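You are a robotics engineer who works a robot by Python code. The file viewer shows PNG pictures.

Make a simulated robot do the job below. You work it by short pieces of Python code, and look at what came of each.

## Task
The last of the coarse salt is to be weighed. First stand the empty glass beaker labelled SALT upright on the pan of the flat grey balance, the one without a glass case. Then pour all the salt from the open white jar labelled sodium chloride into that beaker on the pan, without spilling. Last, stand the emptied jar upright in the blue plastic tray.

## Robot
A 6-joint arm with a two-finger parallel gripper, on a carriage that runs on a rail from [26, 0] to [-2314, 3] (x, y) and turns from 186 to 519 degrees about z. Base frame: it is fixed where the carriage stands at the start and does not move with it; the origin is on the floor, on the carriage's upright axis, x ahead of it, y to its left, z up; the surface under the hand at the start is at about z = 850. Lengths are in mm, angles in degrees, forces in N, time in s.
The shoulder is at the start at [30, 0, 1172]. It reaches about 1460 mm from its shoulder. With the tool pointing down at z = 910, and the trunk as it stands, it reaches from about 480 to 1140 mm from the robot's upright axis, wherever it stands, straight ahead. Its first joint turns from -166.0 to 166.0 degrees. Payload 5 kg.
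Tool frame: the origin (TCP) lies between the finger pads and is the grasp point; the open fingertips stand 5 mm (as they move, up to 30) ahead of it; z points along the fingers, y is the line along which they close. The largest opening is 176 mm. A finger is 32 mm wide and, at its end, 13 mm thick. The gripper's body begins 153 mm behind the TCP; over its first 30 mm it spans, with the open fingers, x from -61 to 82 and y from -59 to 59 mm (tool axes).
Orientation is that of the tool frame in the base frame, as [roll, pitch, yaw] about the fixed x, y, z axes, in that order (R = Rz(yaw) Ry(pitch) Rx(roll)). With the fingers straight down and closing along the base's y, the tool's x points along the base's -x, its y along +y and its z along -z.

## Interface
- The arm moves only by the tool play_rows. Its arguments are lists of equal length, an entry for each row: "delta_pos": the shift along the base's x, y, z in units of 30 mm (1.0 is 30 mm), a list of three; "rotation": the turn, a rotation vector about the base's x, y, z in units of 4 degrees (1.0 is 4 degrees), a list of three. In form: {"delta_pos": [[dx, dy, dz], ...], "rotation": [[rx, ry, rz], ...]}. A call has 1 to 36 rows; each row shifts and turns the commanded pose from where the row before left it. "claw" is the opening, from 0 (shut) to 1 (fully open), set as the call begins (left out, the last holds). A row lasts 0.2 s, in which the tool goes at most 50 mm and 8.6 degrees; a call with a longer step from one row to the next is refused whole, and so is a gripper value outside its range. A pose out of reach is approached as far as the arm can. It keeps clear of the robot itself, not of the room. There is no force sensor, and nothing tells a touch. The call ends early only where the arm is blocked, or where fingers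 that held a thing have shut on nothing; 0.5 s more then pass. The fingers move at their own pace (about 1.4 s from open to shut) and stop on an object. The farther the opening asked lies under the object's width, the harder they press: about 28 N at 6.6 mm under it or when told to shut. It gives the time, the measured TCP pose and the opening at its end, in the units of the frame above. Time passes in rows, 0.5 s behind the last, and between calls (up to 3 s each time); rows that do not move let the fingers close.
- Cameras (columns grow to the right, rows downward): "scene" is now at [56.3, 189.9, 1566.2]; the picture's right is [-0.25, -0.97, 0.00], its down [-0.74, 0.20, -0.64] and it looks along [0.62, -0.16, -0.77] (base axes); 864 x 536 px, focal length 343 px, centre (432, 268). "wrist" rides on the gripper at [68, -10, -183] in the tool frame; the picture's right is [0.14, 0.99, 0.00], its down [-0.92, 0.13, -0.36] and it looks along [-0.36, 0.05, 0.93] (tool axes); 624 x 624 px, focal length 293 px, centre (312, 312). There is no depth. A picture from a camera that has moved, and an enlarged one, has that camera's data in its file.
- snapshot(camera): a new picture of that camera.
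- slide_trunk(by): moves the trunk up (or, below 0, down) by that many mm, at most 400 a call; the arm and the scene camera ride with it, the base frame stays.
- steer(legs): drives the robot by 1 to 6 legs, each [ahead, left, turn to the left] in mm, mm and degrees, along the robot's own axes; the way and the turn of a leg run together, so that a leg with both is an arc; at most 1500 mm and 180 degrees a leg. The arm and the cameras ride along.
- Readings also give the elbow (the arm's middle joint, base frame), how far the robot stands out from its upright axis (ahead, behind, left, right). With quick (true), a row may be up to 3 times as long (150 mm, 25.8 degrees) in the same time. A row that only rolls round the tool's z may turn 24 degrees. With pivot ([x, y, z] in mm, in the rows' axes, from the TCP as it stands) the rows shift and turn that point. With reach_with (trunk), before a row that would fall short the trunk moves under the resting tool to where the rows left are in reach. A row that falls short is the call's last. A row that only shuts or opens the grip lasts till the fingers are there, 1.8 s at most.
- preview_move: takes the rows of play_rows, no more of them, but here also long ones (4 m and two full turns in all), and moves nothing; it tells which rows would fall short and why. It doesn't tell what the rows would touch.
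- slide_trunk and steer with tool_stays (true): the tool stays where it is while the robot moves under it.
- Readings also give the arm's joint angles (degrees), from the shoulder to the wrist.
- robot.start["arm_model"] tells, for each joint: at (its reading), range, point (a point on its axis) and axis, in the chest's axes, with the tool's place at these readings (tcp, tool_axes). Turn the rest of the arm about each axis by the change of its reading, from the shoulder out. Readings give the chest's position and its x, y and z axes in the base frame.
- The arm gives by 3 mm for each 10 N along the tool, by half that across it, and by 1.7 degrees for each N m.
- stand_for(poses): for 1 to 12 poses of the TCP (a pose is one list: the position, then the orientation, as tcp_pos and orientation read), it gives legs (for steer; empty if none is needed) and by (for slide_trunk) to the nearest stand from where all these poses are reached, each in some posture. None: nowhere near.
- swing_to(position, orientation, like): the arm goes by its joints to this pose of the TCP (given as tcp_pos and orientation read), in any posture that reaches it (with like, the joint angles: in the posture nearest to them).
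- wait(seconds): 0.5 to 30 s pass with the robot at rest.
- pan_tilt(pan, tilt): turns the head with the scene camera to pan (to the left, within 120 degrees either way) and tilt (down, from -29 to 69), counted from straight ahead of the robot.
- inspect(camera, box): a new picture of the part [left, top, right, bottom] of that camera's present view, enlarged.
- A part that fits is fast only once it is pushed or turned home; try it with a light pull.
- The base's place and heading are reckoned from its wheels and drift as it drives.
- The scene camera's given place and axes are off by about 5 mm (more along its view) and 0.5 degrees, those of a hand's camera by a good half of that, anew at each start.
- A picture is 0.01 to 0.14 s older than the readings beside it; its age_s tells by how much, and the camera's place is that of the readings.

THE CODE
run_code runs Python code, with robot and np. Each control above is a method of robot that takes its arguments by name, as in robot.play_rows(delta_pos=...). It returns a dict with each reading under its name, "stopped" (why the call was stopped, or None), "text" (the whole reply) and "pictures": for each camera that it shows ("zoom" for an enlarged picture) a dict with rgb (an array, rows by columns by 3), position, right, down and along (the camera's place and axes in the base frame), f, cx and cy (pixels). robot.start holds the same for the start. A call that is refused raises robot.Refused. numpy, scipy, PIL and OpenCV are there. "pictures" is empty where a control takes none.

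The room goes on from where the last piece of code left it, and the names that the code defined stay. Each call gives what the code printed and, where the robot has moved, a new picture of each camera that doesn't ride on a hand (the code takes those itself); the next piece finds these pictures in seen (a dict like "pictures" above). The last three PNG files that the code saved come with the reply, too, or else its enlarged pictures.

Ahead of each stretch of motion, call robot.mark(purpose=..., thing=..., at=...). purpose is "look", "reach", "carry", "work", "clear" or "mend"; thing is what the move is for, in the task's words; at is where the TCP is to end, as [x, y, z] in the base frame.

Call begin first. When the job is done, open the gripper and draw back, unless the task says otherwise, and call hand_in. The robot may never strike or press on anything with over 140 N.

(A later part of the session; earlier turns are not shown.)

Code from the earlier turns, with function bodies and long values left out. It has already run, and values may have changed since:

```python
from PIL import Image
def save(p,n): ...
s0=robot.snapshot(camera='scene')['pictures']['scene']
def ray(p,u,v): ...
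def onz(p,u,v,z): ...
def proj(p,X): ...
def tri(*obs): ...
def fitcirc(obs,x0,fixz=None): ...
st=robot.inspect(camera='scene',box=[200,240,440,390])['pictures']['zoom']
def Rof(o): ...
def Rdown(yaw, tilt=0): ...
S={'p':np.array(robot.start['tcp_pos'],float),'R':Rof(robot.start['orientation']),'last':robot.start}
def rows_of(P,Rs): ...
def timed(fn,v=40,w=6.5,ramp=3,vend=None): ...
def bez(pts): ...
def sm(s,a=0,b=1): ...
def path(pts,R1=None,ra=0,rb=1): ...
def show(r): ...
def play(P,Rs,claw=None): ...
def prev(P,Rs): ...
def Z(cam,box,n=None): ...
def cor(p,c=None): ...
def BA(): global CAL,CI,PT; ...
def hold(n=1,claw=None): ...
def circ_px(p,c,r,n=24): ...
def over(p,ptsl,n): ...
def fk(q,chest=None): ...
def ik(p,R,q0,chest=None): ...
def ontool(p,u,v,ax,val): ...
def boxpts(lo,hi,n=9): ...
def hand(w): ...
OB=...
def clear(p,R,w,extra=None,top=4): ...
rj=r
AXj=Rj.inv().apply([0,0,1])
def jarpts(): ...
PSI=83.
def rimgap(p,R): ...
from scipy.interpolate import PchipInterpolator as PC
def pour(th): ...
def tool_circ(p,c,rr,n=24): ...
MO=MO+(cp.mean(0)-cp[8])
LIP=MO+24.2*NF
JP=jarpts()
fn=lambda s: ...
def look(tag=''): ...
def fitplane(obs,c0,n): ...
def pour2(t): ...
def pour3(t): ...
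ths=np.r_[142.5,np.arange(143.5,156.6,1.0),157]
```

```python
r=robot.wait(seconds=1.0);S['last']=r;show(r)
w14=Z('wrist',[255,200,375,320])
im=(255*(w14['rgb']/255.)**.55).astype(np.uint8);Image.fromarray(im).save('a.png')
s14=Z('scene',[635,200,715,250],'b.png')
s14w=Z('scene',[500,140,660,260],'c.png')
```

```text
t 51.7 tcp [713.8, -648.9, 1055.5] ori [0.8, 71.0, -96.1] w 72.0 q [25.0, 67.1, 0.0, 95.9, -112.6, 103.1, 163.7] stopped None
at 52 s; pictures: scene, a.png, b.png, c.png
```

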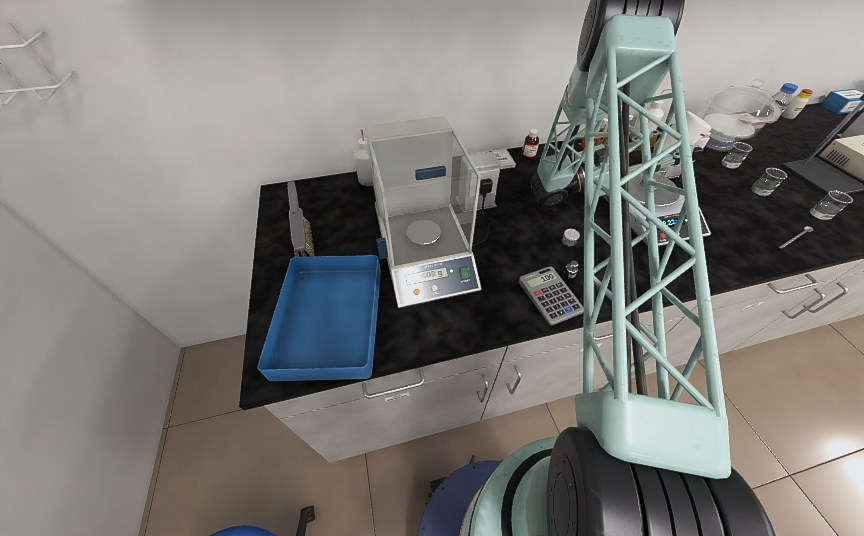

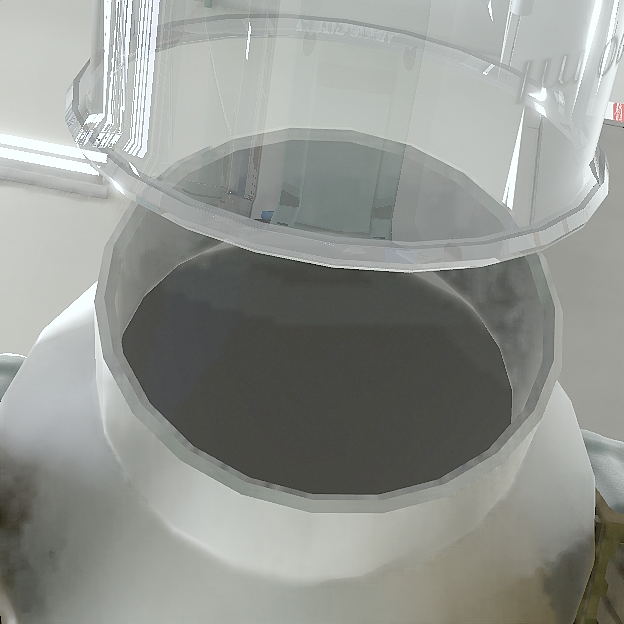

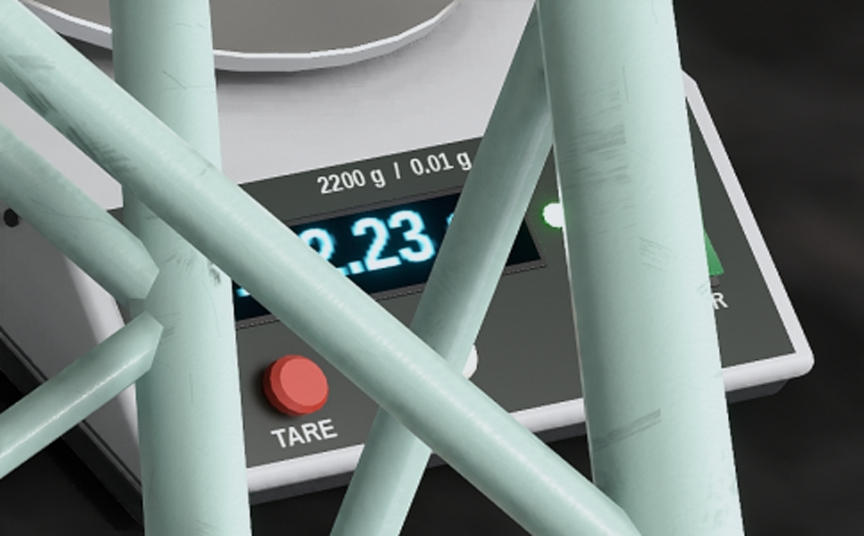

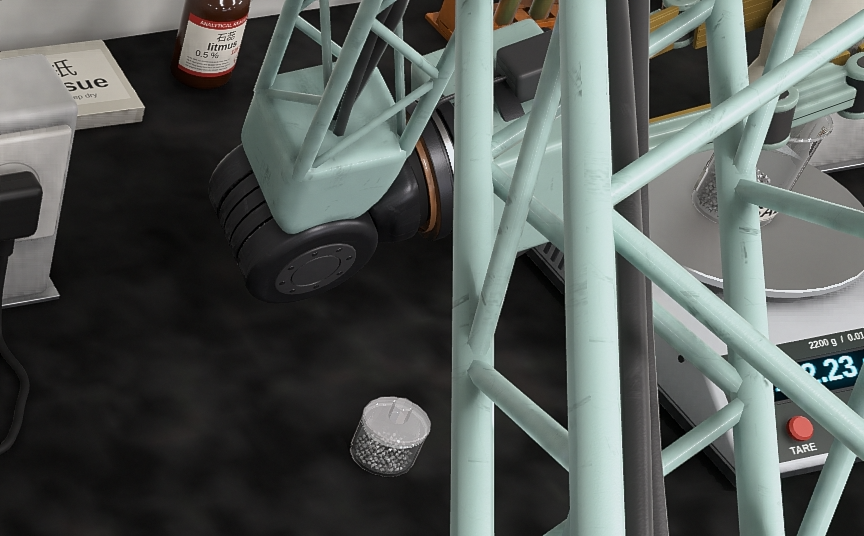

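```python
def pour4(t):
    if t<=157: return pour3(t)
    p,R=pour3(157);L=p+R.apply(LIP)+np.array([0,0,1.3])*(t-157);R=Rdown(PSI,48-t);return L-R.apply(LIP),R
p,R=pour4(161);print(clear(p-[0,0,5],R,73,JP,3),ik(p,R,r['joint angles']))
ths=[157.6,158.6,159.6,160.5,161,161,161,161]
r=play([pour4(t)[0] for t in ths],[pour4(t)[1] for t in ths])
w15=Z('wrist',[235,160,395,320])
im=(255*(w15['rgb']/255.)**.55).astype(np.uint8);Image.fromarray(im).save('a.png')
s15=Z('scene',[635,200,715,250],'b.png')
```

```text
[(9.6, 'wrist', 'bench'), (32.1, 'cam', 'fbal'), (41.9, 'cam', 'bench')] (array([  25.1,   68.5,    0. ,   94.8, -113.9,  106.9,  163.4]), np.float64(4.83041761404976e-10))
t 53.4 tcp [714.3, -644.6, 1059.7] ori [-0.4, 67.1, -97.2] w 72.0 q [25.2, 68.6, 0.0, 95.0, -114.0, 107.0, 163.6] stopped None
at 53 s; pictures: scene, a.png, b.png
```

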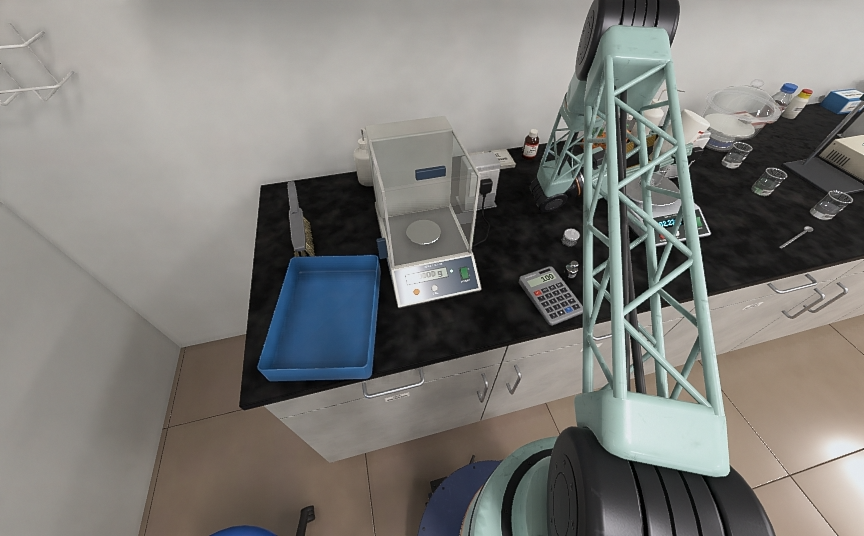

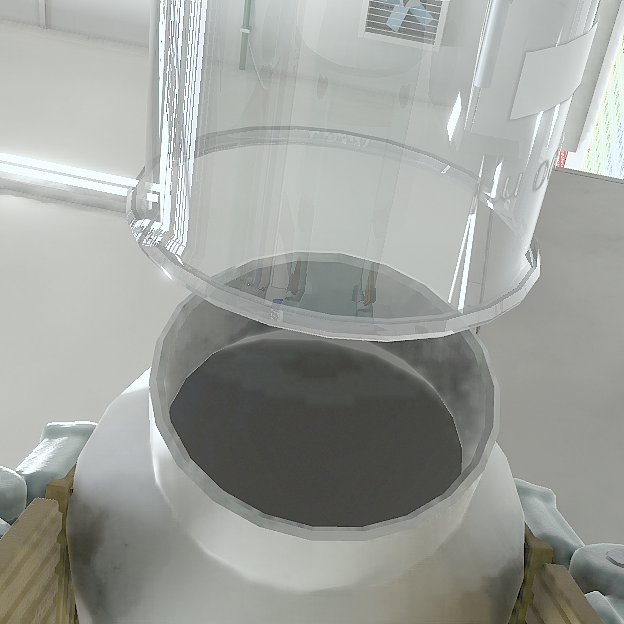

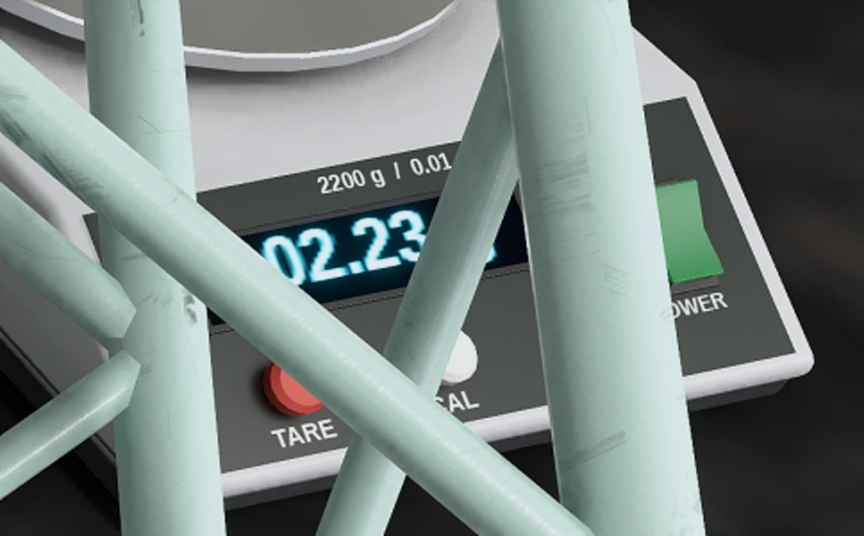

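```python
c=cor(st)
print('floor',[onz(c,u,v,849) for u,v in [(360,115),(628,108),(255,504),(612,495)]])
for z in (890,900,910): print(z,[onz(c,u,v,z) for u,v in [(333,62),(640,55),(603,455),(208,461)]])
print('room corner',onz(cor(s0),181,346,0),onz(cor(s0),140,535,0))
T=np.array([545,315.])
for hd in (150,170,190,210,230,250):
    R=Rdown(hd,48);p=np.r_[T,850]-R.apply(MO-130.3*AXj)
    print(hd,p,ik(p,R,[-22,50,0,60,0,100,0]),clear(p,R,100,None,2))
for hd in (-90,-60,-30,-10,10):
    R=Rdown(hd,48);p=np.r_[T,850]-R.apply(MO-130.3*AXj)
    print(hd,p,ik(p,R,[-45,30,0,130,-120,60,-30]),clear(p,R,100,None,2))
```

```text
floor [array([698. , 386.4, 849. ]), array([654.6, 192.4, 849. ]), array([409.9, 450.1, 849. ]), array([362.5, 245. , 849. ])]
890 [array([716.8, 393.3, 890. ]), array([667.4, 176.3, 890. ]), array([369.5, 243.4, 890. ]), array([422.3, 461.8, 890. ])]
900 [array([707. , 390.2, 900. ]), array([658.3, 176.4, 900. ]), array([364.8, 242.6, 900. ]), array([416.8, 457.7, 900. ])]
910 [array([697.1, 387.1, 910. ]), array([649.2, 176.6, 910. ]), array([360.1, 241.7, 910. ]), array([411.4, 453.6, 910. ])]
room corner [1129.  1202.5    0. ] [ 361.7 1195.9    0. ]
150 [552.2 311.7 933.4] (array([-14.4,  49.1,   0. , 105.8,  34.2,  67.6,  18.6]), np.float64(1.2907407939760466e-12)) [(-30.5, 'wrist', 'abal'), (-0.9, 'body', 'abal')]
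170 [552.9 314.4 933.4] (array([-19.5,  51.7,   0. ,  98. ,  22.2,  75.4,  14.9]), np.float64(2.2864969448320283e-13)) [(41.7, 'wrist', 'abal'), (53.9, 'fing', 'abal')]
190 [552.7 317.1 933.4] (array([-25.2,  53.5,   0. ,  92.9,  11.4,  80.8,   8.5]), np.float64(1.7555507205439517e-13)) [(57.7, 'tip', 'bench'), (76.8, 'fing', 'bench')]
210 [551.5 319.6 933.4] (array([-31.1,  54.2,   0. ,  90.9,   0.8,  82.9,   0.6]), np.float64(3.130042891337407e-12)) [(57.7, 'tip', 'bench'), (76.8, 'fing', 'bench')]
230 [549.5 321.6 933.4] (array([-37. ,  53.6,   0. ,  92.4,  -9.7,  81.3,  -7.3]), np.float64(1.5752108173825008e-12)) [(57.7, 'tip', 'bench'), (76.8, 'fing', 'bench')]
250 [547.  322.7 933.4] (array([-42.7,  52. ,   0. ,  97.2, -20.5,  76.3, -14. ]), np.float64(2.260743257311851e-13)) [(57.7, 'tip', 'bench'), (76.8, 'fing', 'bench')]
-90 [544.2 322.9 933.4] (array([-48. ,  49.5,   0. , 104.7, -32.3,  68.8, -18.2]), np.float64(1.0286723406104724e-12)) [(57.7, 'tip', 'bench'), (76.8, 'fing', 'bench')]
-60 [540.4 321.5 933.4] (array([-54.2,  45.3,   0. , 119.4, -55.2,  55.6, -17. ]), np.float64(1.938323730596378e-10)) [(57.7, 'tip', 'bench'), (76.8, 'fing', 'bench')]
-30 [537.8 318.3 933.4] (array([-56.4,  42.1,   0. , 135.8, -91.7,  47.9,  -2.8]), np.float64(4.358124169335672e-12)) [(57.7, 'tip', 'bench'), (76.8, 'fing', 'bench')]
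-10 [537.1 315.6 933.4] (array([ -53.7,   41.6,    0. ,  146.2, -122.1,   51.8,    9. ]), np.float64(2.770888904611748e-12)) [(57.7, 'tip', 'bench'), (75.6, 'fing', 'abal')]
10 [537.3 312.9 933.4] (array([ -45.7,   42.8,    0. ,  154.5, -150.8,   62.6,   11.3]), np.float64(3.4422881905015863e-13)) [(57.7, 'tip', 'bench'), (66.7, 'fing', 'abal')]
at 53 s; pictures: none, as the robot has not moved
```

```python
OB['abal']=([586,-52,846],[860,175,1156]);OB['abal2']=([510,-55,846],[600,160,925])
RT=Rdown(200,48);BASE=MO-130.3*AXj
PT=np.array([540,320,850.])-RT.apply(BASE);print(PT,'grasp z',rj['tcp_pos'][2])
p0=S['p'].copy();ph=PT+[0,0,75]
B=bez([p0,p0+[0,0,70],[680,-560,1200],[560,-200,1265],[515,150,1270],[PT[0]-5,PT[1],1190],ph])
ss=np.linspace(0,1,400);al=np.r_[0,np.cumsum(np.linalg.norm(np.diff(B(ss),axis=0),axis=1))];print(al[-1]);al/=al[-1]
ti=PC([0,.04,.3,.6,.85,.95,1],[-113,-107,-55,3,44,48,48]);ya=PC([0,.15,.4,.7,.9,1],[83,85,112,160,194,200])
def fn(a): return B(np.interp(a,al,ss)),Rdown(float(ya(a)),float(ti(a)))
P,Rs=timed(fn,v=46,w=8.1,ramp=3);q=r['joint angles']
for p,R in zip(P,Rs):
    q,e=ik(p,R,q);print(p,q,clear(p,R,73,JP,1),rimgap(p,R).round())
prev(P,Rs)
```

```text
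[547.2 323.4 933.4] grasp z 928.7
1226.5316715503347
[ 716.2 -644.2 1064.5] [  25.1   68.1    0.    95.  -113.7  106.6  163.2] [(19.6, 'wrist', 'bench')] 23.0
[ 715.3 -642.1 1087.3] [  24.6   64.9    0.    97.1 -112.8  103.7  162.4] [(55.5, 'cam', 'fbal')] 45.0
[ 709.  -626.7 1126.5] [  23.1   58.6    0.   101.6 -110.2   98.   160.9] [(51.5, 'wrist', 'socket')] 81.0
[ 696.8 -595.8 1157.9] [  20.8   52.     0.   106.8 -106.3   91.7  159.5] [(81.0, 'wrist', 'socket')] 115.0
[ 682.5 -557.9 1179.2] [  18.3   45.6    0.   111.5 -101.9   85.   157.6] [(106.6, 'wrist', 'abal')] 152.0
[ 667.7 -517.3 1195. ] [ 15.8  39.4   0.  115.2 -97.1  78.2 154.7] [(90.4, 'wrist', 'abal')] 187.0
[ 653.4 -476.4 1207.4] [ 13.7  33.3   0.  118.8 -92.9  71.  151. ] [(104.9, 'wrist', 'abal')] 221.0
[ 640.  -436.8 1217.5] [ 12.1  27.4   0.  121.9 -89.   63.8 146.4] [(136.1, 'wrist', 'abal')] 246.0
[ 627.3 -397.9 1226. ] [ 10.9  21.9   0.  124.4 -84.7  56.8 140.5] [(151.0, 'cam', 'abal')] 263.0
[ 615.1 -358.8 1233.5] [  9.9  16.8   0.  126.3 -79.2  50.3 132.7] [(154.6, 'cam', 'abal')] 286.0
[ 603.5 -319.8 1240. ] [  9.3  12.3   0.  127.3 -71.5  44.7 122.4] [(161.6, 'cam', 'abal')] 313.0
[ 592.5 -280.7 1245.7] [  8.9   8.5   0.  127.5 -61.   40.6 109.4] [(179.8, 'cam', 'abal')] 346.0
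[ 582.  -240.7 1250.8] [  8.6   5.7   0.  127.  -48.   38.8  94.3] [(156.4, 'jar', 'abal')] 382.0
[ 572.3 -200.9 1255.1] [  8.2   3.7   0.  125.9 -34.9  39.3  79.1] [(131.0, 'jar', 'abal')] 421.0
[ 563.7 -161.6 1258.6] [  7.8   2.6   0.  124.6 -23.2  41.8  65.4] [(106.5, 'tip', 'abal')] 459.0
[ 555.9 -122.5 1261.2] [  7.    2.3   0.  123.1 -13.8  45.6  54. ] [(83.5, 'tip', 'abal')] 495.0
[ 549.1  -83.4 1263. ] [  5.8   2.8   0.  121.3  -6.6  50.2  45. ] [(55.5, 'jar', 'abal')] 531.0
[ 543.1  -44.1 1263.7] [  4.1   3.9   0.  119.4  -1.3  55.2  38. ] [(23.1, 'jar', 'abal')] 569.0
[ 538.1   -4.2 1263.2] [  1.9   5.7   0.  117.4   2.6  60.3  32.6] [(23.5, 'jar', 'abal')] 608.0
[ 534.2   34.5 1261.4] [ -0.6   8.1   0.  115.1   5.7  65.6  28.3] [(25.2, 'jar', 'abal')] 647.0
[ 531.4   72.4 1258.2] [ -3.3  11.2   0.  112.5   8.1  70.9  24.8] [(26.1, 'jar', 'abal')] 685.0
[ 529.7  110.3 1253.4] [ -6.2  14.8   0.  109.6  10.   76.2  22.1] [(24.7, 'jar', 'abal')] 724.0
[ 529.3  147.7 1246.6] [ -9.5  18.7   0.  106.4  11.2  81.3  19.6] [(19.5, 'jar', 'abal')] 762.0
[ 530.   184.5 1237.2] [-13.   22.8   0.  103.1  11.7  86.   17.3] [(10.9, 'jar', 'abal')] 798.0
[ 532.   221.7 1222.5] [-16.9  27.3   0.   99.5  11.6  90.2  15. ] [(29.2, 'jar', 'abal')] 833.0
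[ 535.2  258.8 1197.8] [-20.9  32.2   0.   96.1  10.8  93.2  12.6] [(46.6, 'fing', 'abal')] 866.0
[ 538.8  288.4 1163. ] [-24.2  36.6   0.   93.6   9.6  94.1  10.3] [(53.9, 'fing', 'abal')] 889.0
[ 542.1  307.7 1121.5] [-26.3  40.8   0.   92.    8.6  93.6   8.6] [(73.0, 'fing', 'abal')] 904.0
[ 544.6  318.5 1077. ] [-27.6  44.4   0.   91.3   7.6  91.8   7.1] [(82.8, 'fing', 'abal')] 912.0
[ 546.4  322.8 1034.4] [-28.4  47.3   0.   91.3   6.7  89.    6. ] [(86.2, 'fing', 'abal')] 916.0
[ 547.1  323.4 1011.4] [-28.6  48.8   0.   91.4   6.4  87.5   5.5] [(81.3, 'jar', 'bench')] 916.0
[ 547.2  323.4 1008.4] [-28.6  49.    0.   91.5   6.4  87.3   5.5] [(78.3, 'jar', 'bench')] 916.0
32 rows; every row is in reach
at 53 s; pictures: scene
```

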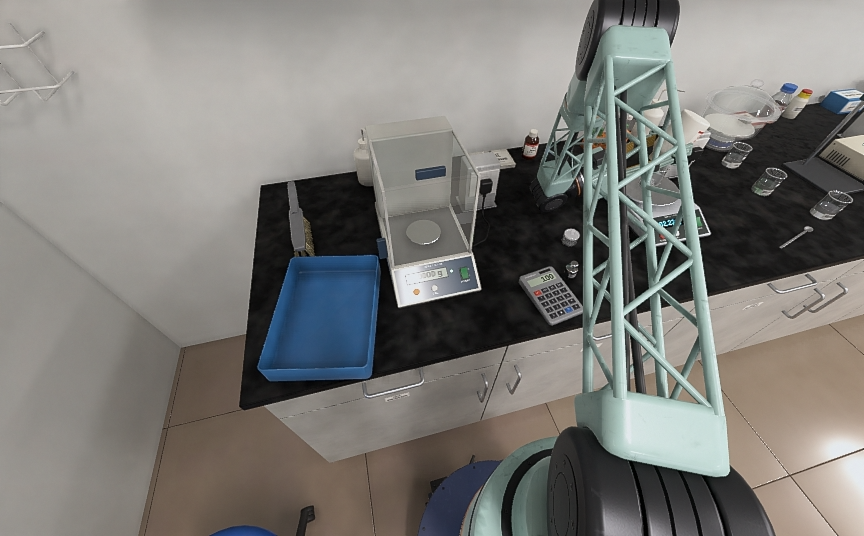

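```python
B=bez([p0,p0+[0,0,70],[685,-570,1215],[560,-200,1305],[510,170,1315],[PT[0]-8,PT[1]+8,1235],ph])
al=np.r_[0,np.cumsum(np.linalg.norm(np.diff(B(ss),axis=0),axis=1))];al/=al[-1]
P,Rs=timed(fn,v=45,w=7.8,ramp=3)
cl=[clear(p,R,73,JP,1)[0] for p,R in zip(P,Rs)];print(len(P),sorted(cl)[:5])
assert len(P)<=36 and min(cl[2:])[0]>42
prev(P,Rs)
robot.mark(purpose='carry',thing='emptied white jar to the blue plastic tray',at=PT.tolist())
r=play(P,Rs)
w16=Z('wrist',[0,0,624,624],'a.png')
s16=Z('scene',[220,170,460,390]);over(s16,[tool_circ(s16,MO,24.3),tool_circ(s16,BASE,37.8)],'b.png')
s16b=Z('scene',[580,150,740,255],'c.png')
```

```text
34 [(19.3, 'wrist', 'bench'), (50.1, 'jar', 'abal'), (52.6, 'wrist', 'socket'), (53.6, 'cam', 'fbal'), (54.4, 'jar', 'abal')]
34 rows; would fall short: row 20, 21, 22, 23, 24, 25, 26, 27, 28, 29, 30, 31, 32, 33 (row 20: the arm would meet the robot's body; short by 19.0 mm and 4.0 degrees; another posture of the arm reaches the last pose; with reach_with the robot looks for a place from which the rows are in reach)
t 58.2 tcp [536.0, -7.1, 1303.9] ori [179.7, -0.6, 140.5] w 72.0 q [1.2, 2.3, 0.0, 115.7, 0.7, 62.3, 37.9] stopped None
at 58 s; pictures: scene, a.png, b.png, c.png
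```

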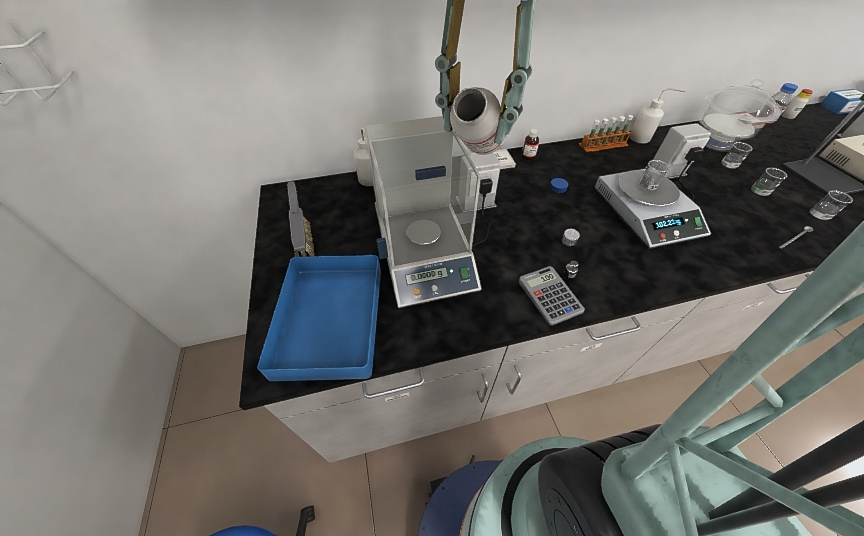

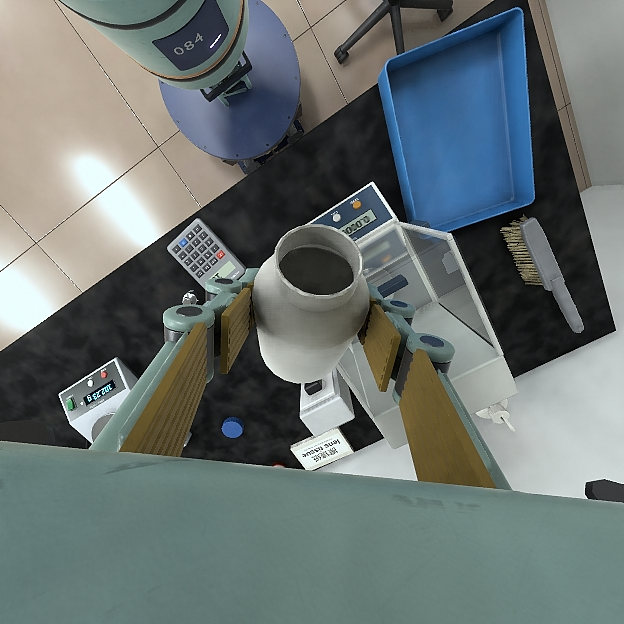

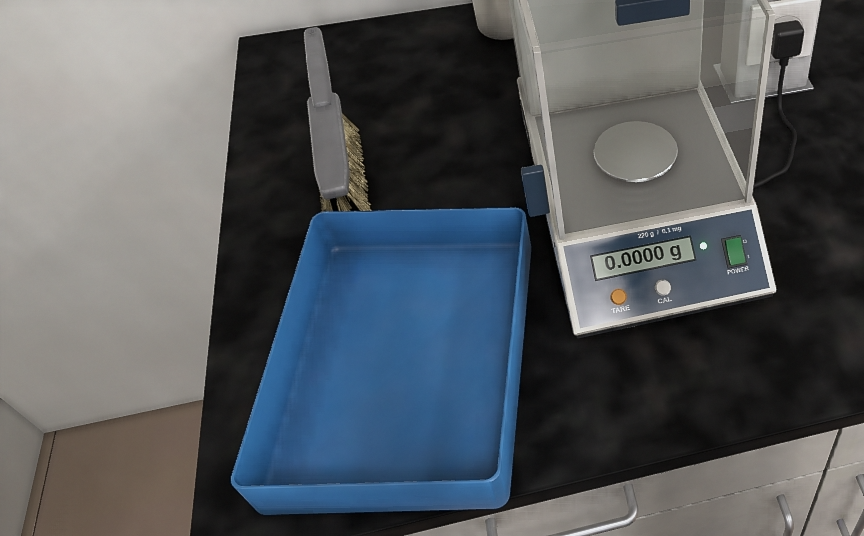

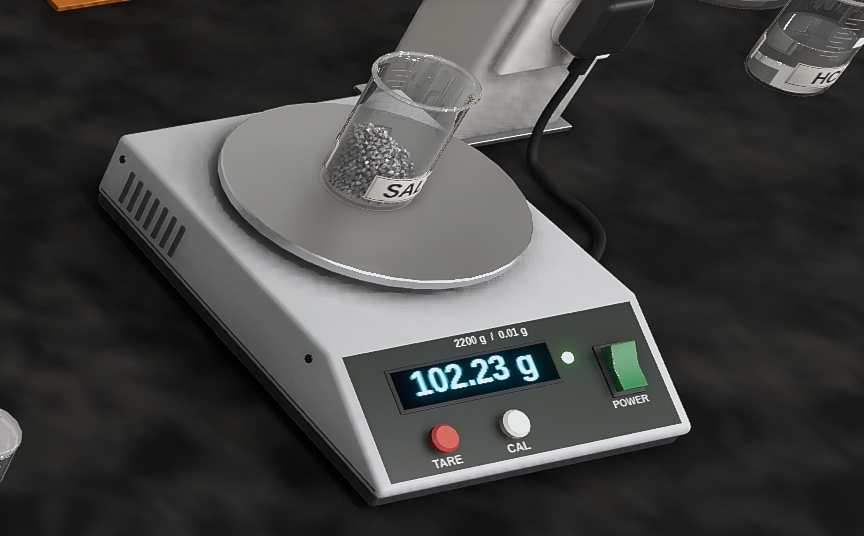

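```python
print(r['text']);print(P[18],P[19],P[20],Rs[18].as_euler('xyz',degrees=True),Rs[19].as_euler('xyz',degrees=True))
S['p']=np.array(r['tcp_pos'],float);S['R']=Rof(r['orientation'])
s17=Z('scene',[440,80,520,130]);im=(255*(s17['rgb']/255.)**.55).astype(np.uint8);Image.fromarray(im).save('a.png')
w17=Z('wrist',[330,0,570,240],'b.png')
p0=S['p'].copy()
B=bez([p0,[560,70,1312],[560,220,1310],[PT[0],PT[1]+10,1225],ph])
al=np.r_[0,np.cumsum(np.linalg.norm(np.diff(B(ss),axis=0),axis=1))];al/=al[-1]
ti=PC([0,.3,.65,.85,1],[.6,25,45,48,48]);ya=PC([0,.3,.7,.92,1],[140.5,165,194,200,200])
P,Rs=timed(fn,v=42,w=7.5,ramp=3);q=r['joint angles']
for p,R in zip(P,Rs):
    q,e=ik(p,R,q);print(p,q,clear(p,R,73,JP,1))
prev(P+[PT],Rs+[RT])
```

```text
time_s: 58.2
tcp_pos: [536.0, -7.1, 1303.9]
orientation: [179.7, -0.6, 140.5]
width: 72.0
joint angles: [1.2, 2.3, 0.0, 115.7, 0.7, 62.3, 37.9]
elbow: [98.6, -3.4, 1819.0]
out of reach, approached as far as the arm can: row 20 (row 20: the arm would meet the robot's body; short by 19.0 mm and 4.0 degrees)
joints allow a turn about the tool's z of: [130.0, -210.0]
trunk travel left (down, up): [-139.0, 211.0]
robot x, y, heading: [0.5, -1.2, -0.3]
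stands out: [606.0, 2544.0, 347.0, 247.0]
chest position: [-0.0, -0.5, 1172.5]
chest axes: [[1.0, 0.0, -0.0001], [0.0, 1.0, 0.0], [0.0001, 0.0, 1.0]]
head pan, tilt: [-14.7, 50.4]
[ 539.9  -27.6 1305.5] [ 534.8   12.1 1305.6] [ 530.8   51.1 1304.2] [180.    2.4 138. ] [-180.    -3.2  143.2]
[ 536.6   -5.1 1304.1] [  0.9   2.7   0.  115.5   0.7  62.6  38. ] [(62.3, 'jar', 'abal')]
[ 540.9    9.6 1305.5] [  0.2   4.    0.  113.8   2.3  65.   35.6] [(62.0, 'jar', 'abal')]
[ 547.6   38.2 1307.5] [ -1.4   6.6   0.  110.7   4.9  69.7  31.7] [(61.8, 'jar', 'abal')]
[ 553.    70.4 1308.5] [ -3.5   9.6   0.  107.4   7.   74.6  28.3] [(62.0, 'jar', 'abal')]
[ 556.5  104.1 1307.9] [ -6.   12.6   0.  104.2   8.7  79.4  25.6] [(62.0, 'jar', 'abal')]
[ 558.1  139.6 1304.8] [ -8.9  15.8   0.  101.2  10.   83.9  23.2] [(61.1, 'jar', 'abal')]
[ 558.1  176.1 1298.7] [-12.   19.2   0.   98.3  10.9  88.   21.2] [(63.2, 'jar', 'abal')]
[ 556.8  210.5 1289.4] [-15.2  22.7   0.   95.5  11.4  91.9  19.1] [(54.4, 'jar', 'abal')]
[ 554.9  243.5 1275.5] [-18.4  26.4   0.   92.9  11.5  95.5  17.1] [(51.1, 'jar', 'abal')]
[ 552.7  274.  1252.3] [-21.5  30.5   0.   90.7  11.2  98.1  14.8] [(66.9, 'jar', 'abal')]
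[ 550.7  296.4 1220.3] [-24.1  34.3   0.   89.4  10.3  99.   12.4] [(81.7, 'fing', 'abal')]
[ 549.3  310.4 1183.7] [-25.9  37.5   0.   89.1   9.2  98.2  10.3] [(77.6, 'fing', 'abal')]
[ 548.3  318.6 1145.4] [-27.2  40.4   0.   89.3   8.2  96.8   8.7] [(82.0, 'fing', 'abal')]
[ 547.7  322.9 1106.4] [-28.1  43.1   0.   89.7   7.2  94.7   7.1] [(86.0, 'fing', 'abal')]
[ 547.4  324.5 1067.2] [-28.6  45.4   0.   90.4   6.5  91.8   6.1] [(87.5, 'fing', 'abal')]
[ 547.2  324.2 1030.6] [-28.6  47.6   0.   91.1   6.4  89.    5.7] [(87.3, 'fing', 'abal')]
[ 547.2  323.5 1011. ] [-28.6  48.8   0.   91.4   6.4  87.5   5.5] [(80.9, 'jar', 'bench')]
[ 547.2  323.4 1008.4] [-28.6  49.    0.   91.5   6.4  87.3   5.5] [(78.3, 'jar', 'bench')]
19 rows; would fall short: row 2, 3, 4, 5, 6, 7, 8, 9, 10, 11, 12, 13, 14, 15, 16, 17, 18, 19 (row 2: the arm would meet the robot's body; short by 18.0 mm and 4.0 degrees; another posture of the arm reaches the last pose; with reach_with the robot looks for a place from which the rows are in reach)
at 58 s; pictures: scene, a.png, b.png
```

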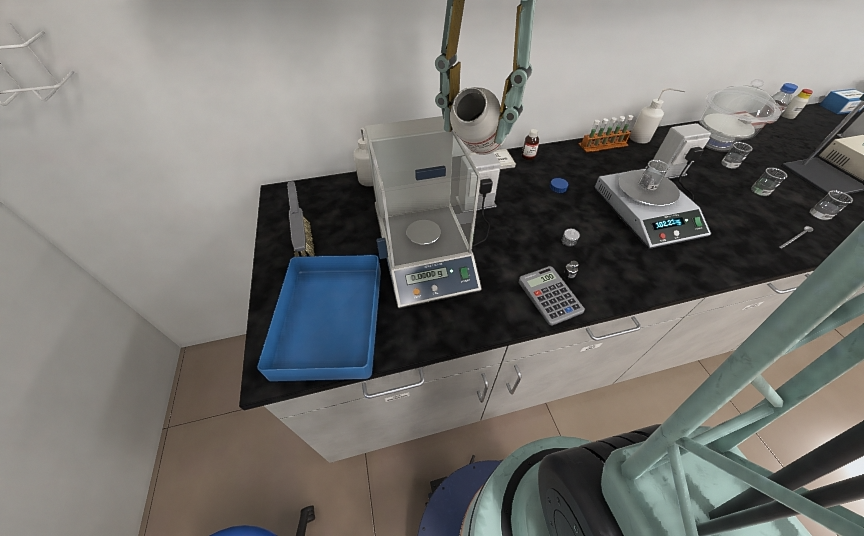

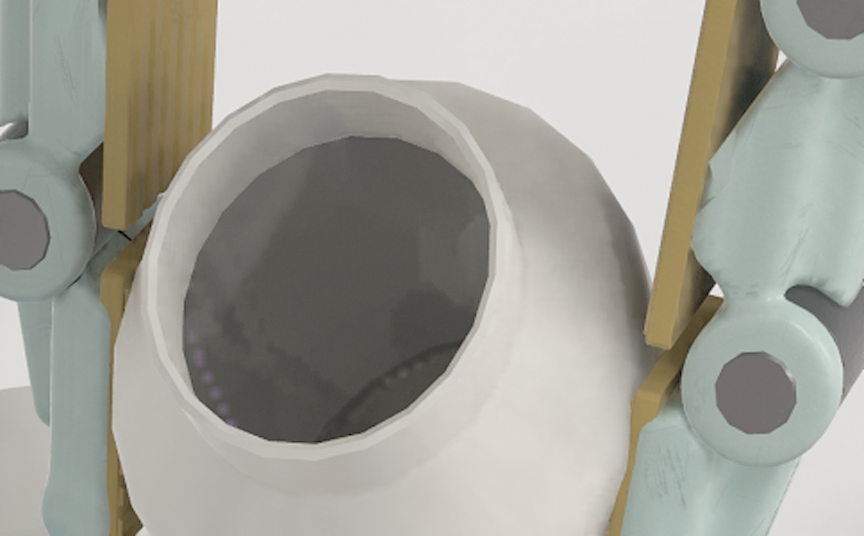

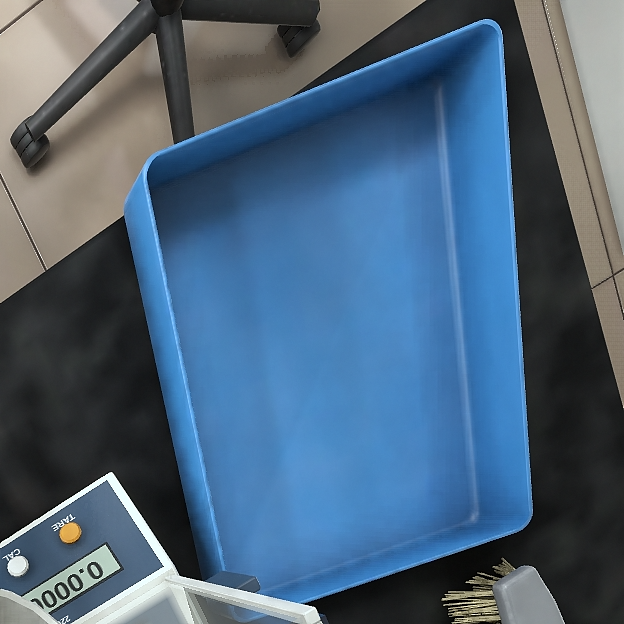

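```python
print('tray floor',tri((cor(st),360,115),(cor(w17),475,519)),'rim',tri((cor(st),333,63),(cor(w17),530,527)),tri((cor(st),211,460),(cor(w17),497,21)),tri((cor(st),600,451),(cor(w17),148,158)))
B=bez([p0,[590,25,1310],[600,210,1325],[PT[0]+5,PT[1]+12,1240],ph])
al=np.r_[0,np.cumsum(np.linalg.norm(np.diff(B(ss),axis=0),axis=1))];al/=al[-1]
P,Rs=timed(fn,v=42,w=7.5,ramp=3);q=r['joint angles']
for p,R in zip(P,Rs):
    q,e=ik(p,R,q);print(p,q,clear(p,R,73,JP,1))
prev(P+[PT],Rs+[RT])
```

```text
tray floor (array([693.5, 384. , 852.7]), [1.4, 1.4]) rim (array([703.1, 388.6, 901.9]), [1.1, 1.1]) (array([413. , 452.6, 906.1]), [1.1, 1.1]) (array([363.7, 243.9, 909.2]), [0.8, 0.8])
[ 537.9   -6.  1304.1] [  1.    2.8   0.  115.4   0.7  62.6  37.9] [(61.9, 'jar', 'abal')]
[ 550.7    4.2 1305.7] [  0.8   4.8   0.  112.8   2.3  65.3  34.9] [(59.9, 'jar', 'abal')]
[ 569.    29.3 1308.5] [ -0.4   8.4   0.  108.2   4.8  70.5  30.7] [(59.4, 'jar', 'abal')]
[ 581.2   61.6 1310.4] [ -2.5  11.9   0.  103.9   6.8  76.   27.3] [(60.1, 'jar', 'abal')]
[ 587.5   97.3 1310.7] [ -5.1  15.2   0.  100.2   8.4  81.3  24.6] [(59.9, 'jar', 'abal')]
[ 589.4  135.3 1308.8] [-8.1 18.4  0.  96.8  9.7 86.2 22.4] [(58.4, 'jar', 'abal')]
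[ 587.7  174.2 1304.1] [-11.4  21.7   0.   93.8  10.5  90.7  20.5] [(55.9, 'jar', 'abal')]
[ 583.4  210.9 1296. ] [-14.8  25.    0.   91.1  11.   94.8  18.6] [(53.8, 'jar', 'abal')]
[ 577.   246.  1281.7] [-18.2  28.4   0.   88.9  11.2  98.3  16.6] [(53.4, 'jar', 'abal')]
[ 569.6  276.6 1257.2] [-21.4  31.9   0.   87.5  10.8 100.4  14.4] [(66.7, 'jar', 'abal')]
[ 562.9  298.2 1224.4] [-24.   35.2   0.   87.1   9.9 100.7  12.1] [(84.8, 'tip', 'abal')]
[ 557.7  311.7 1187.1] [-25.8  38.    0.   87.6   9.   99.4  10.2] [(79.8, 'fing', 'abal')]
[ 553.9  319.5 1148. ] [-27.1  40.7   0.   88.3   8.1  97.6   8.6] [(81.8, 'fing', 'abal')]
[ 551.1  323.5 1108.3] [-28.1  43.3   0.   89.1   7.1  95.2   7.1] [(85.7, 'fing', 'abal')]
[ 549.   324.9 1068.4] [-28.6  45.5   0.   90.1   6.5  92.1   6.1] [(87.5, 'fing', 'abal')]
[ 547.7  324.4 1031. ] [-28.6  47.6   0.   91.    6.4  89.    5.7] [(87.3, 'fing', 'abal')]
[ 547.2  323.6 1011. ] [-28.6  48.8   0.   91.4   6.4  87.5   5.5] [(80.9, 'jar', 'bench')]
[ 547.2  323.4 1008.4] [-28.6  49.    0.   91.5   6.4  87.3   5.5] [(78.3, 'jar', 'bench')]
19 rows; would fall short: row 2, 3, 4, 5, 6, 7, 8, 9, 10, 11, 12, 13, 14, 15, 16, 17, 18, 19 (row 2: the arm would meet the robot's body; short by 18.0 mm and 4.0 degrees; another posture of the arm reaches the last pose; with reach_with the robot looks for a place from which the rows are in reach)
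at 58 s; pictures: scene
```

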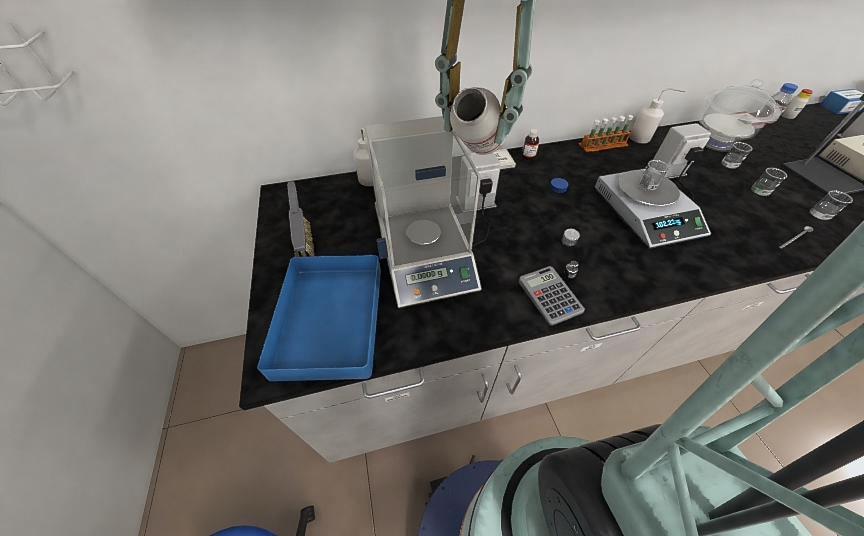

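```python
def ptxt(P,Rs):
    dp,dr=rows_of(P,Rs);return robot.preview_move(delta_pos=dp,rotation=dr)['text']
print(ptxt([p0],[S['R']]))
for c1 in ([590,0,1305],[590,-20,1305],[610,-40,1305],[640,-60,1305]):
    B=bez([p0,c1,[600,210,1330],[PT[0]+5,PT[1]+12,1240],ph])
    al=np.r_[0,np.cumsum(np.linalg.norm(np.diff(B(ss),axis=0),axis=1))];al/=al[-1]
    P,Rs=timed(fn,v=42,w=7.5,ramp=3)
    tx=ptxt(P+[PT],Rs+[RT]);print(c1,[ik(p,R,r['joint angles'])[0][:2] for p,R in zip(P[:7],Rs[:7])],tx[:160])
    if tx.startswith('every'): break
print(min(clear(p,R,73,JP,1)[0] for p,R in zip(P,Rs)))
```

```text
every row is in reach
[590, 0, 1305] [array([1.1, 2.8]), array([1.3, 5.1]), array([0.1, 8.8]), array([-2.1, 12.2]), array([-4.7, 15.3]), array([-7.9, 18.5]), array([-11.2,  21.7])] would fall short: row 2, 3, 4, 5, 6, 7, 8, 9, 10, 11, 12, 13, 14, 15, 16, 17, 18, 19 (row 2: the arm would meet the robot's body; short by 18.0 mm and 4.0 degre
[590, -20, 1305] [array([1.2, 2.8]), array([1.9, 5.2]), array([0.8, 9. ]), array([-1.5, 12.3]), array([-4.3, 15.4]), array([-7.5, 18.5]), array([-11. ,  21.7])] would fall short: row 2, 3, 4, 5, 6, 7, 8, 9, 10, 11, 12, 13, 14, 15, 16, 17, 18, 19 (row 2: the arm would meet the robot's body; short by 18.0 mm and 4.0 degre
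[610, -40, 1305] [array([1.2, 2.8]), array([2.6, 5.3]), array([2.3, 9.9]), array([-0.2, 13.3]), array([-3.2, 16.4]), array([-6.6, 19.3]), array([-10.2,  22.2])] would fall short: row 2, 3, 4, 5, 6, 7, 8, 9, 10, 11, 12, 13, 14, 15, 16, 17, 18, 19 (row 2: the arm would meet the robot's body; short by 19.0 mm and 4.0 degre
[640, -60, 1305] [array([1.2, 2.8]), array([2.8, 5.3]), array([ 4. , 10.2]), array([ 2. , 14.4]), array([-1. , 17.4]), array([-4.3, 19.9]), array([-7.7, 22.2])] would fall short: row 2, 3, 4, 5, 6, 7, 8, 9, 10, 11, 12, 13, 14, 15, 16, 17, 18, 19, 20 (row 2: the arm would meet the robot's body; short by 20.0 mm and 4.0 d
(50.1, 'jar', 'abal')
at 58 s; pictures: scene
```

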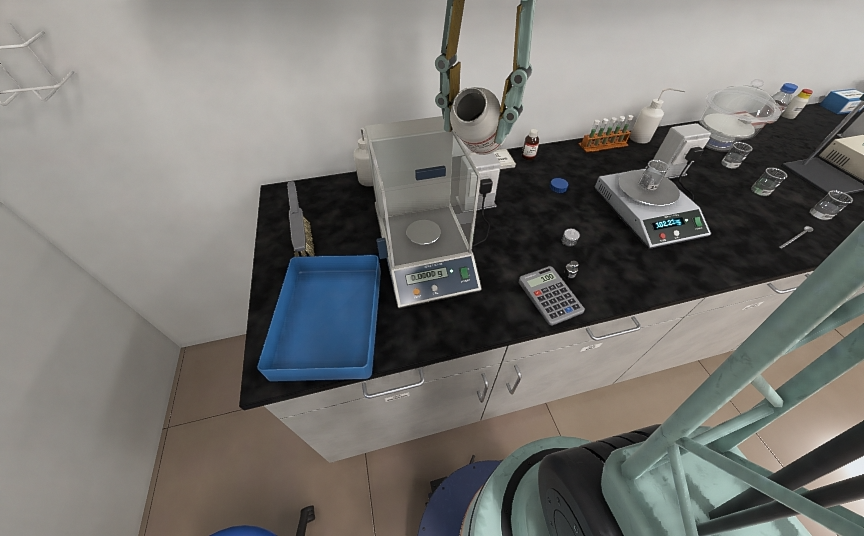

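```python
qn=np.array(r['joint angles']);pa,Ra,_=fk(qn)
def jp(q):
    a,b,_=fk(q);return p0+a-pa,b*Ra.inv()*S['R']
for d2 in (-3,-1,0,1,3,6,12):
    row=[]
    for d1 in (-2,-1,0,1,2,4,8):
        p,R=jp(qn+[d1,d2,0,0,0,0,0]);row.append('ok' if ptxt([p],[R]).startswith('every') else '--')
    print(d2,row)
```

```text
-3 ['ok', 'ok', 'ok', 'ok', 'ok', 'ok', 'ok']
-1 ['ok', 'ok', 'ok', 'ok', 'ok', 'ok', 'ok']
0 ['--', '--', 'ok', 'ok', 'ok', 'ok', 'ok']
1 ['--', '--', '--', '--', 'ok', 'ok', 'ok']
3 ['--', '--', '--', '--', '--', 'ok', 'ok']
6 ['--', '--', '--', '--', '--', '--', 'ok']
12 ['--', '--', '--', '--', '--', '--', '--']
at 58 s; pictures: scene
```

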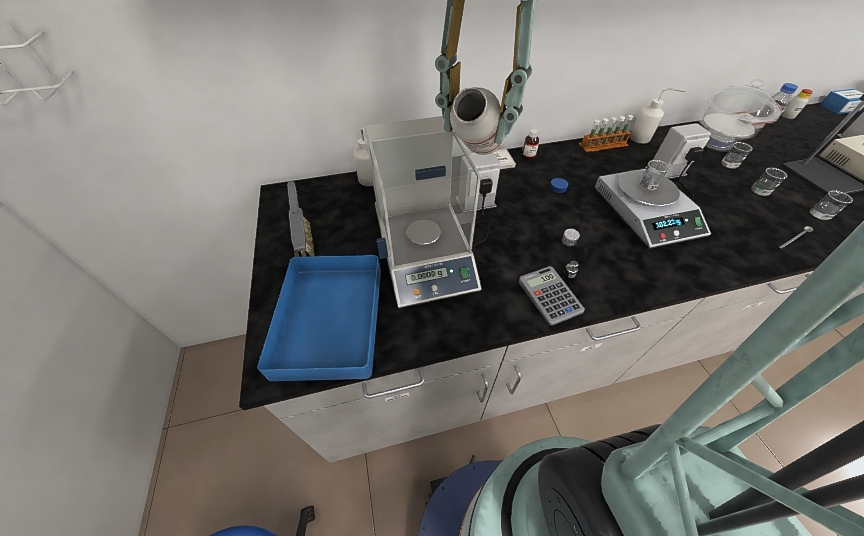

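```python
import re
def first_short(tx):
    m=re.search(r'row (\d+)',tx);return None if tx.startswith('every') else int(m.group(1))
for j2 in (-3,0,1.3,4,6,8,10,13,16,20):
    qs=[qn+[12,0,0,0,0,0,0]]+[np.r_[j1,j2,qn[2:]] for j1 in np.arange(13,-21,-1.)]
    PR=[jp(q) for q in qs];k=first_short(ptxt([a for a,b in PR],[b for a,b in PR]));print(j2,None if k is None else qs[k-1][:2])
```

```text
-3 None
0 [-7.  0.]
1.3 [-2.   1.3]
4 [1. 4.]
6 [-1.  6.]
8 [-5.  8.]
10 [-10.  10.]
13 None
16 None
20 None
at 58 s; pictures: scene
```

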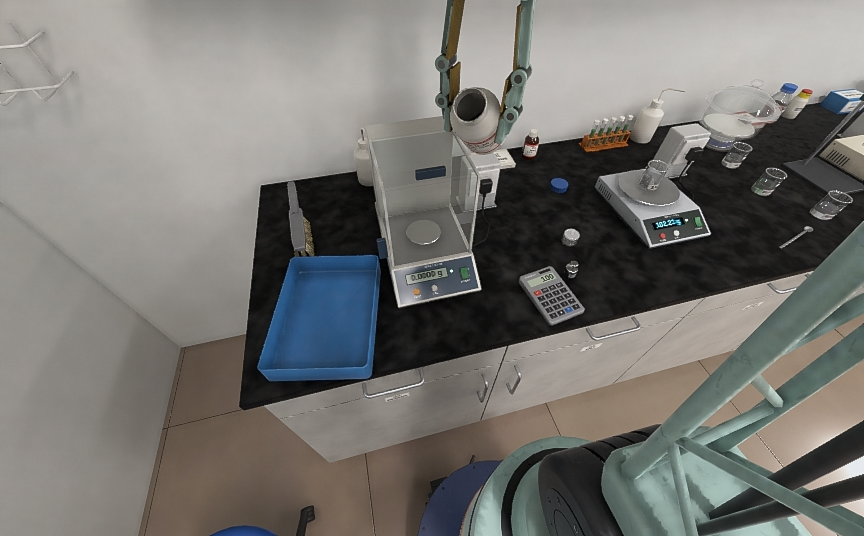

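```python
best=None
for dy in (-15,-25,-35,-45,-60):
    B=bez([p0,p0+[5,dy,0],[585,dy*.8,1308],[595,200,1325],[PT[0]+5,PT[1]+12,1240],ph])
    al=np.r_[0,np.cumsum(np.linalg.norm(np.diff(B(ss),axis=0),axis=1))];al/=al[-1]
    ti=PC([0,.04,.35,.68,.86,1],[.6,2,25,45,48,48]);ya=PC([0,.12,.38,.72,.92,1],[140.5,143,165,194,200,200])
    P,Rs=timed(fn,v=42,w=7.5,ramp=3)
    tx=ptxt(P+[PT],Rs+[RT]);print(dy,[ik(p,R,r['joint angles'])[0][:2] for p,R in zip(P[:8],Rs[:8])],tx[:120])
    fine=[fn(a) for a in np.linspace(0,.3,37)[1:]];t2=ptxt([a for a,b in fine],[b for a,b in fine]);print('  fine',t2[:60])
    if tx.startswith('every') and t2.startswith('every'): break
print(len(P),min(clear(p,R,73,JP,1)[0] for p,R in zip(P,Rs)))
```

```text
-15 [array([1.3, 2.6]), array([2. , 4.6]), array([-0.1,  7.6]), array([-2.5, 10.6]), array([-4.8, 13.6]), array([-7.4, 16.5]), array([-10.4,  19.5]), array([-13.6,  22.8])] would fall short: row 2, 3, 4, 5, 6, 7, 8, 9, 10, 11, 12, 13, 14, 15, 16, 17, 18, 19 (row 2: the arm would meet the robo
  fine would fall short: row 1, 2, 3, 4, 5, 6, 7, 8, 9, 10, 11, 12,
-25 [array([1.3, 2.6]), array([3.1, 4.1]), array([1.3, 7.2]), array([-1., 10.]), array([-3.4, 12.8]), array([-5.8, 15.6]), array([-8.6, 18.4]), array([-11.8,  21.4])] every row is in reach
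  fine every row is in reach
19 (54.0, 'jar', 'abal')
at 58 s; pictures: scene
```

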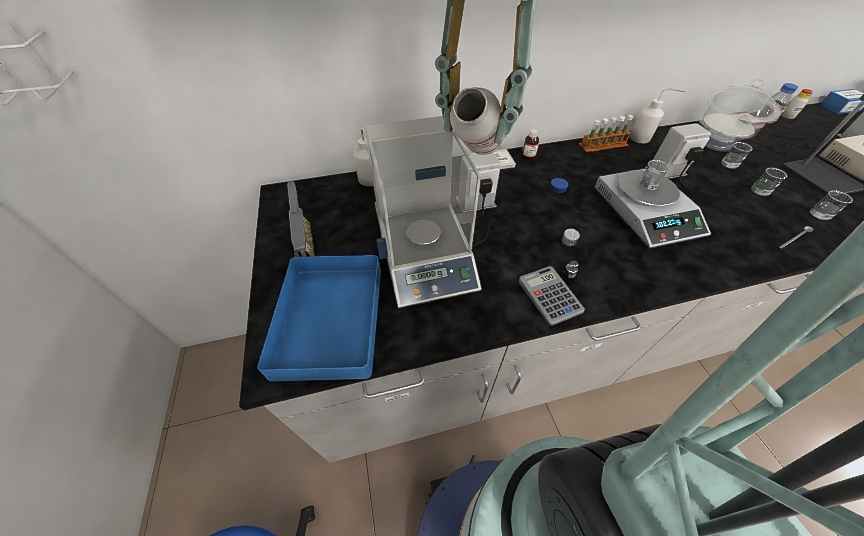

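```python
dy=-33;pe=PT+[0,0,13]
B=bez([p0,p0+[5,dy,0],[590,dy*.8,1308],[598,200,1330],[PT[0]+3,PT[1]+12,1255],pe])
al=np.r_[0,np.cumsum(np.linalg.norm(np.diff(B(ss),axis=0),axis=1))];al/=al[-1]
ti=PC([0,.04,.32,.62,.8,1],[.6,2,25,45,48,48]);ya=PC([0,.11,.35,.66,.85,1],[140.5,143,165,194,200,200])
P,Rs=timed(fn,v=42,w=7.5,ramp=4)
P=P[:-1]+[PT+[0,0,z] for z in (9,5.5,3,1,0)];Rs=Rs[:-1]+[RT]*5
tx=ptxt(P,Rs);cl=min(c for p,R in zip(P,Rs) for c in clear(p,R,73,JP,4) if c[2]!='bench');print(tx,cl,np.array(P)[-10:])
if tx.startswith('every') and cl[0]>40:
    robot.mark(purpose='carry',thing='emptied white jar to the blue plastic tray',at=PT.tolist())
    r=play(P,Rs);print(r['text'])
    w18=Z('wrist',[0,0,624,624]);over(w18,[tool_circ(w18,MO,24.3),tool_circ(w18,BASE,37.8)],'a.png')
    s18=Z('scene',[230,250,454,390]);over(s18,[tool_circ(s18,MO,24.3),tool_circ(s18,BASE,37.8)],'b.png')
```

```text
every row is in reach (59.6, 'jar', 'abal') [[ 549.9  323.5 1071.1]
 [ 548.6  324.7 1029.5]
 [ 547.8  324.6  989.5]
 [ 547.3  323.9  960.8]
 [ 547.2  323.5  947.9]
 [ 547.2  323.4  942.4]
 [ 547.2  323.4  938.9]
 [ 547.2  323.4  936.4]
 [ 547.2  323.4  934.4]
 [ 547.2  323.4  933.4]]
t 61.6 tcp [569.0, 211.3, 1305.0] ori [-179.2, -31.3, 171.3] w 72.0 q [-15.0, 22.7, 0.0, 93.1, 11.2, 93.5, 21.1] stopped stopped in row 11: the arm was blocked; the commanded pose is now the measured one
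time_s: 61.6
tcp_pos: [569.0, 211.3, 1305.0]
orientation: [-179.2, -31.3, 171.3]
width: 72.0
joint angles: [-15.0, 22.7, 0.0, 93.1, 11.2, 93.5, 21.1]
elbow: [312.6, 73.9, 1754.3]
joints allow a turn about the tool's z of: [150.0, -190.0]
trunk travel left (down, up): [-139.0, 211.0]
robot x, y, heading: [0.6, -1.2, -0.3]
stands out: [799.0, 2544.0, 347.0, 247.0]
chest position: [-0.0, -0.5, 1172.5]
chest axes: [[1.0, 0.0, 0.0], [0.0, 1.0, 0.0], [0.0, 0.0, 1.0]]
head pan, tilt: [-14.7, 50.4]
stopped in row 11: the arm was blocked; the commanded pose is now the measured one
time_s: 61.6
tcp_pos: [569.0, 211.3, 1305.0]
orientation: [-179.2, -31.3, 171.3]
width: 72.0
joint angles: [-15.0, 22.7, 0.0, 93.1, 11.2, 93.5, 21.1]
elbow: [312.6, 73.9, 1754.3]
joints allow a turn about the tool's z of: [150.0, -190.0]
trunk travel left (down, up): [-139.0, 211.0]
robot x, y, heading: [0.6, -1.2, -0.3]
stands out: [799.0, 2544.0, 347.0, 247.0]
chest position: [-0.0, -0.5, 1172.5]
chest axes: [[1.0, 0.0, 0.0], [0.0, 1.0, 0.0], [0.0, 0.0, 1.0]]
head pan, tilt: [-14.7, 50.4]
stopped in row 11: the arm was blocked; the commanded pose is now the measured one
at 62 s; pictures: scene, a.png, b.png
```

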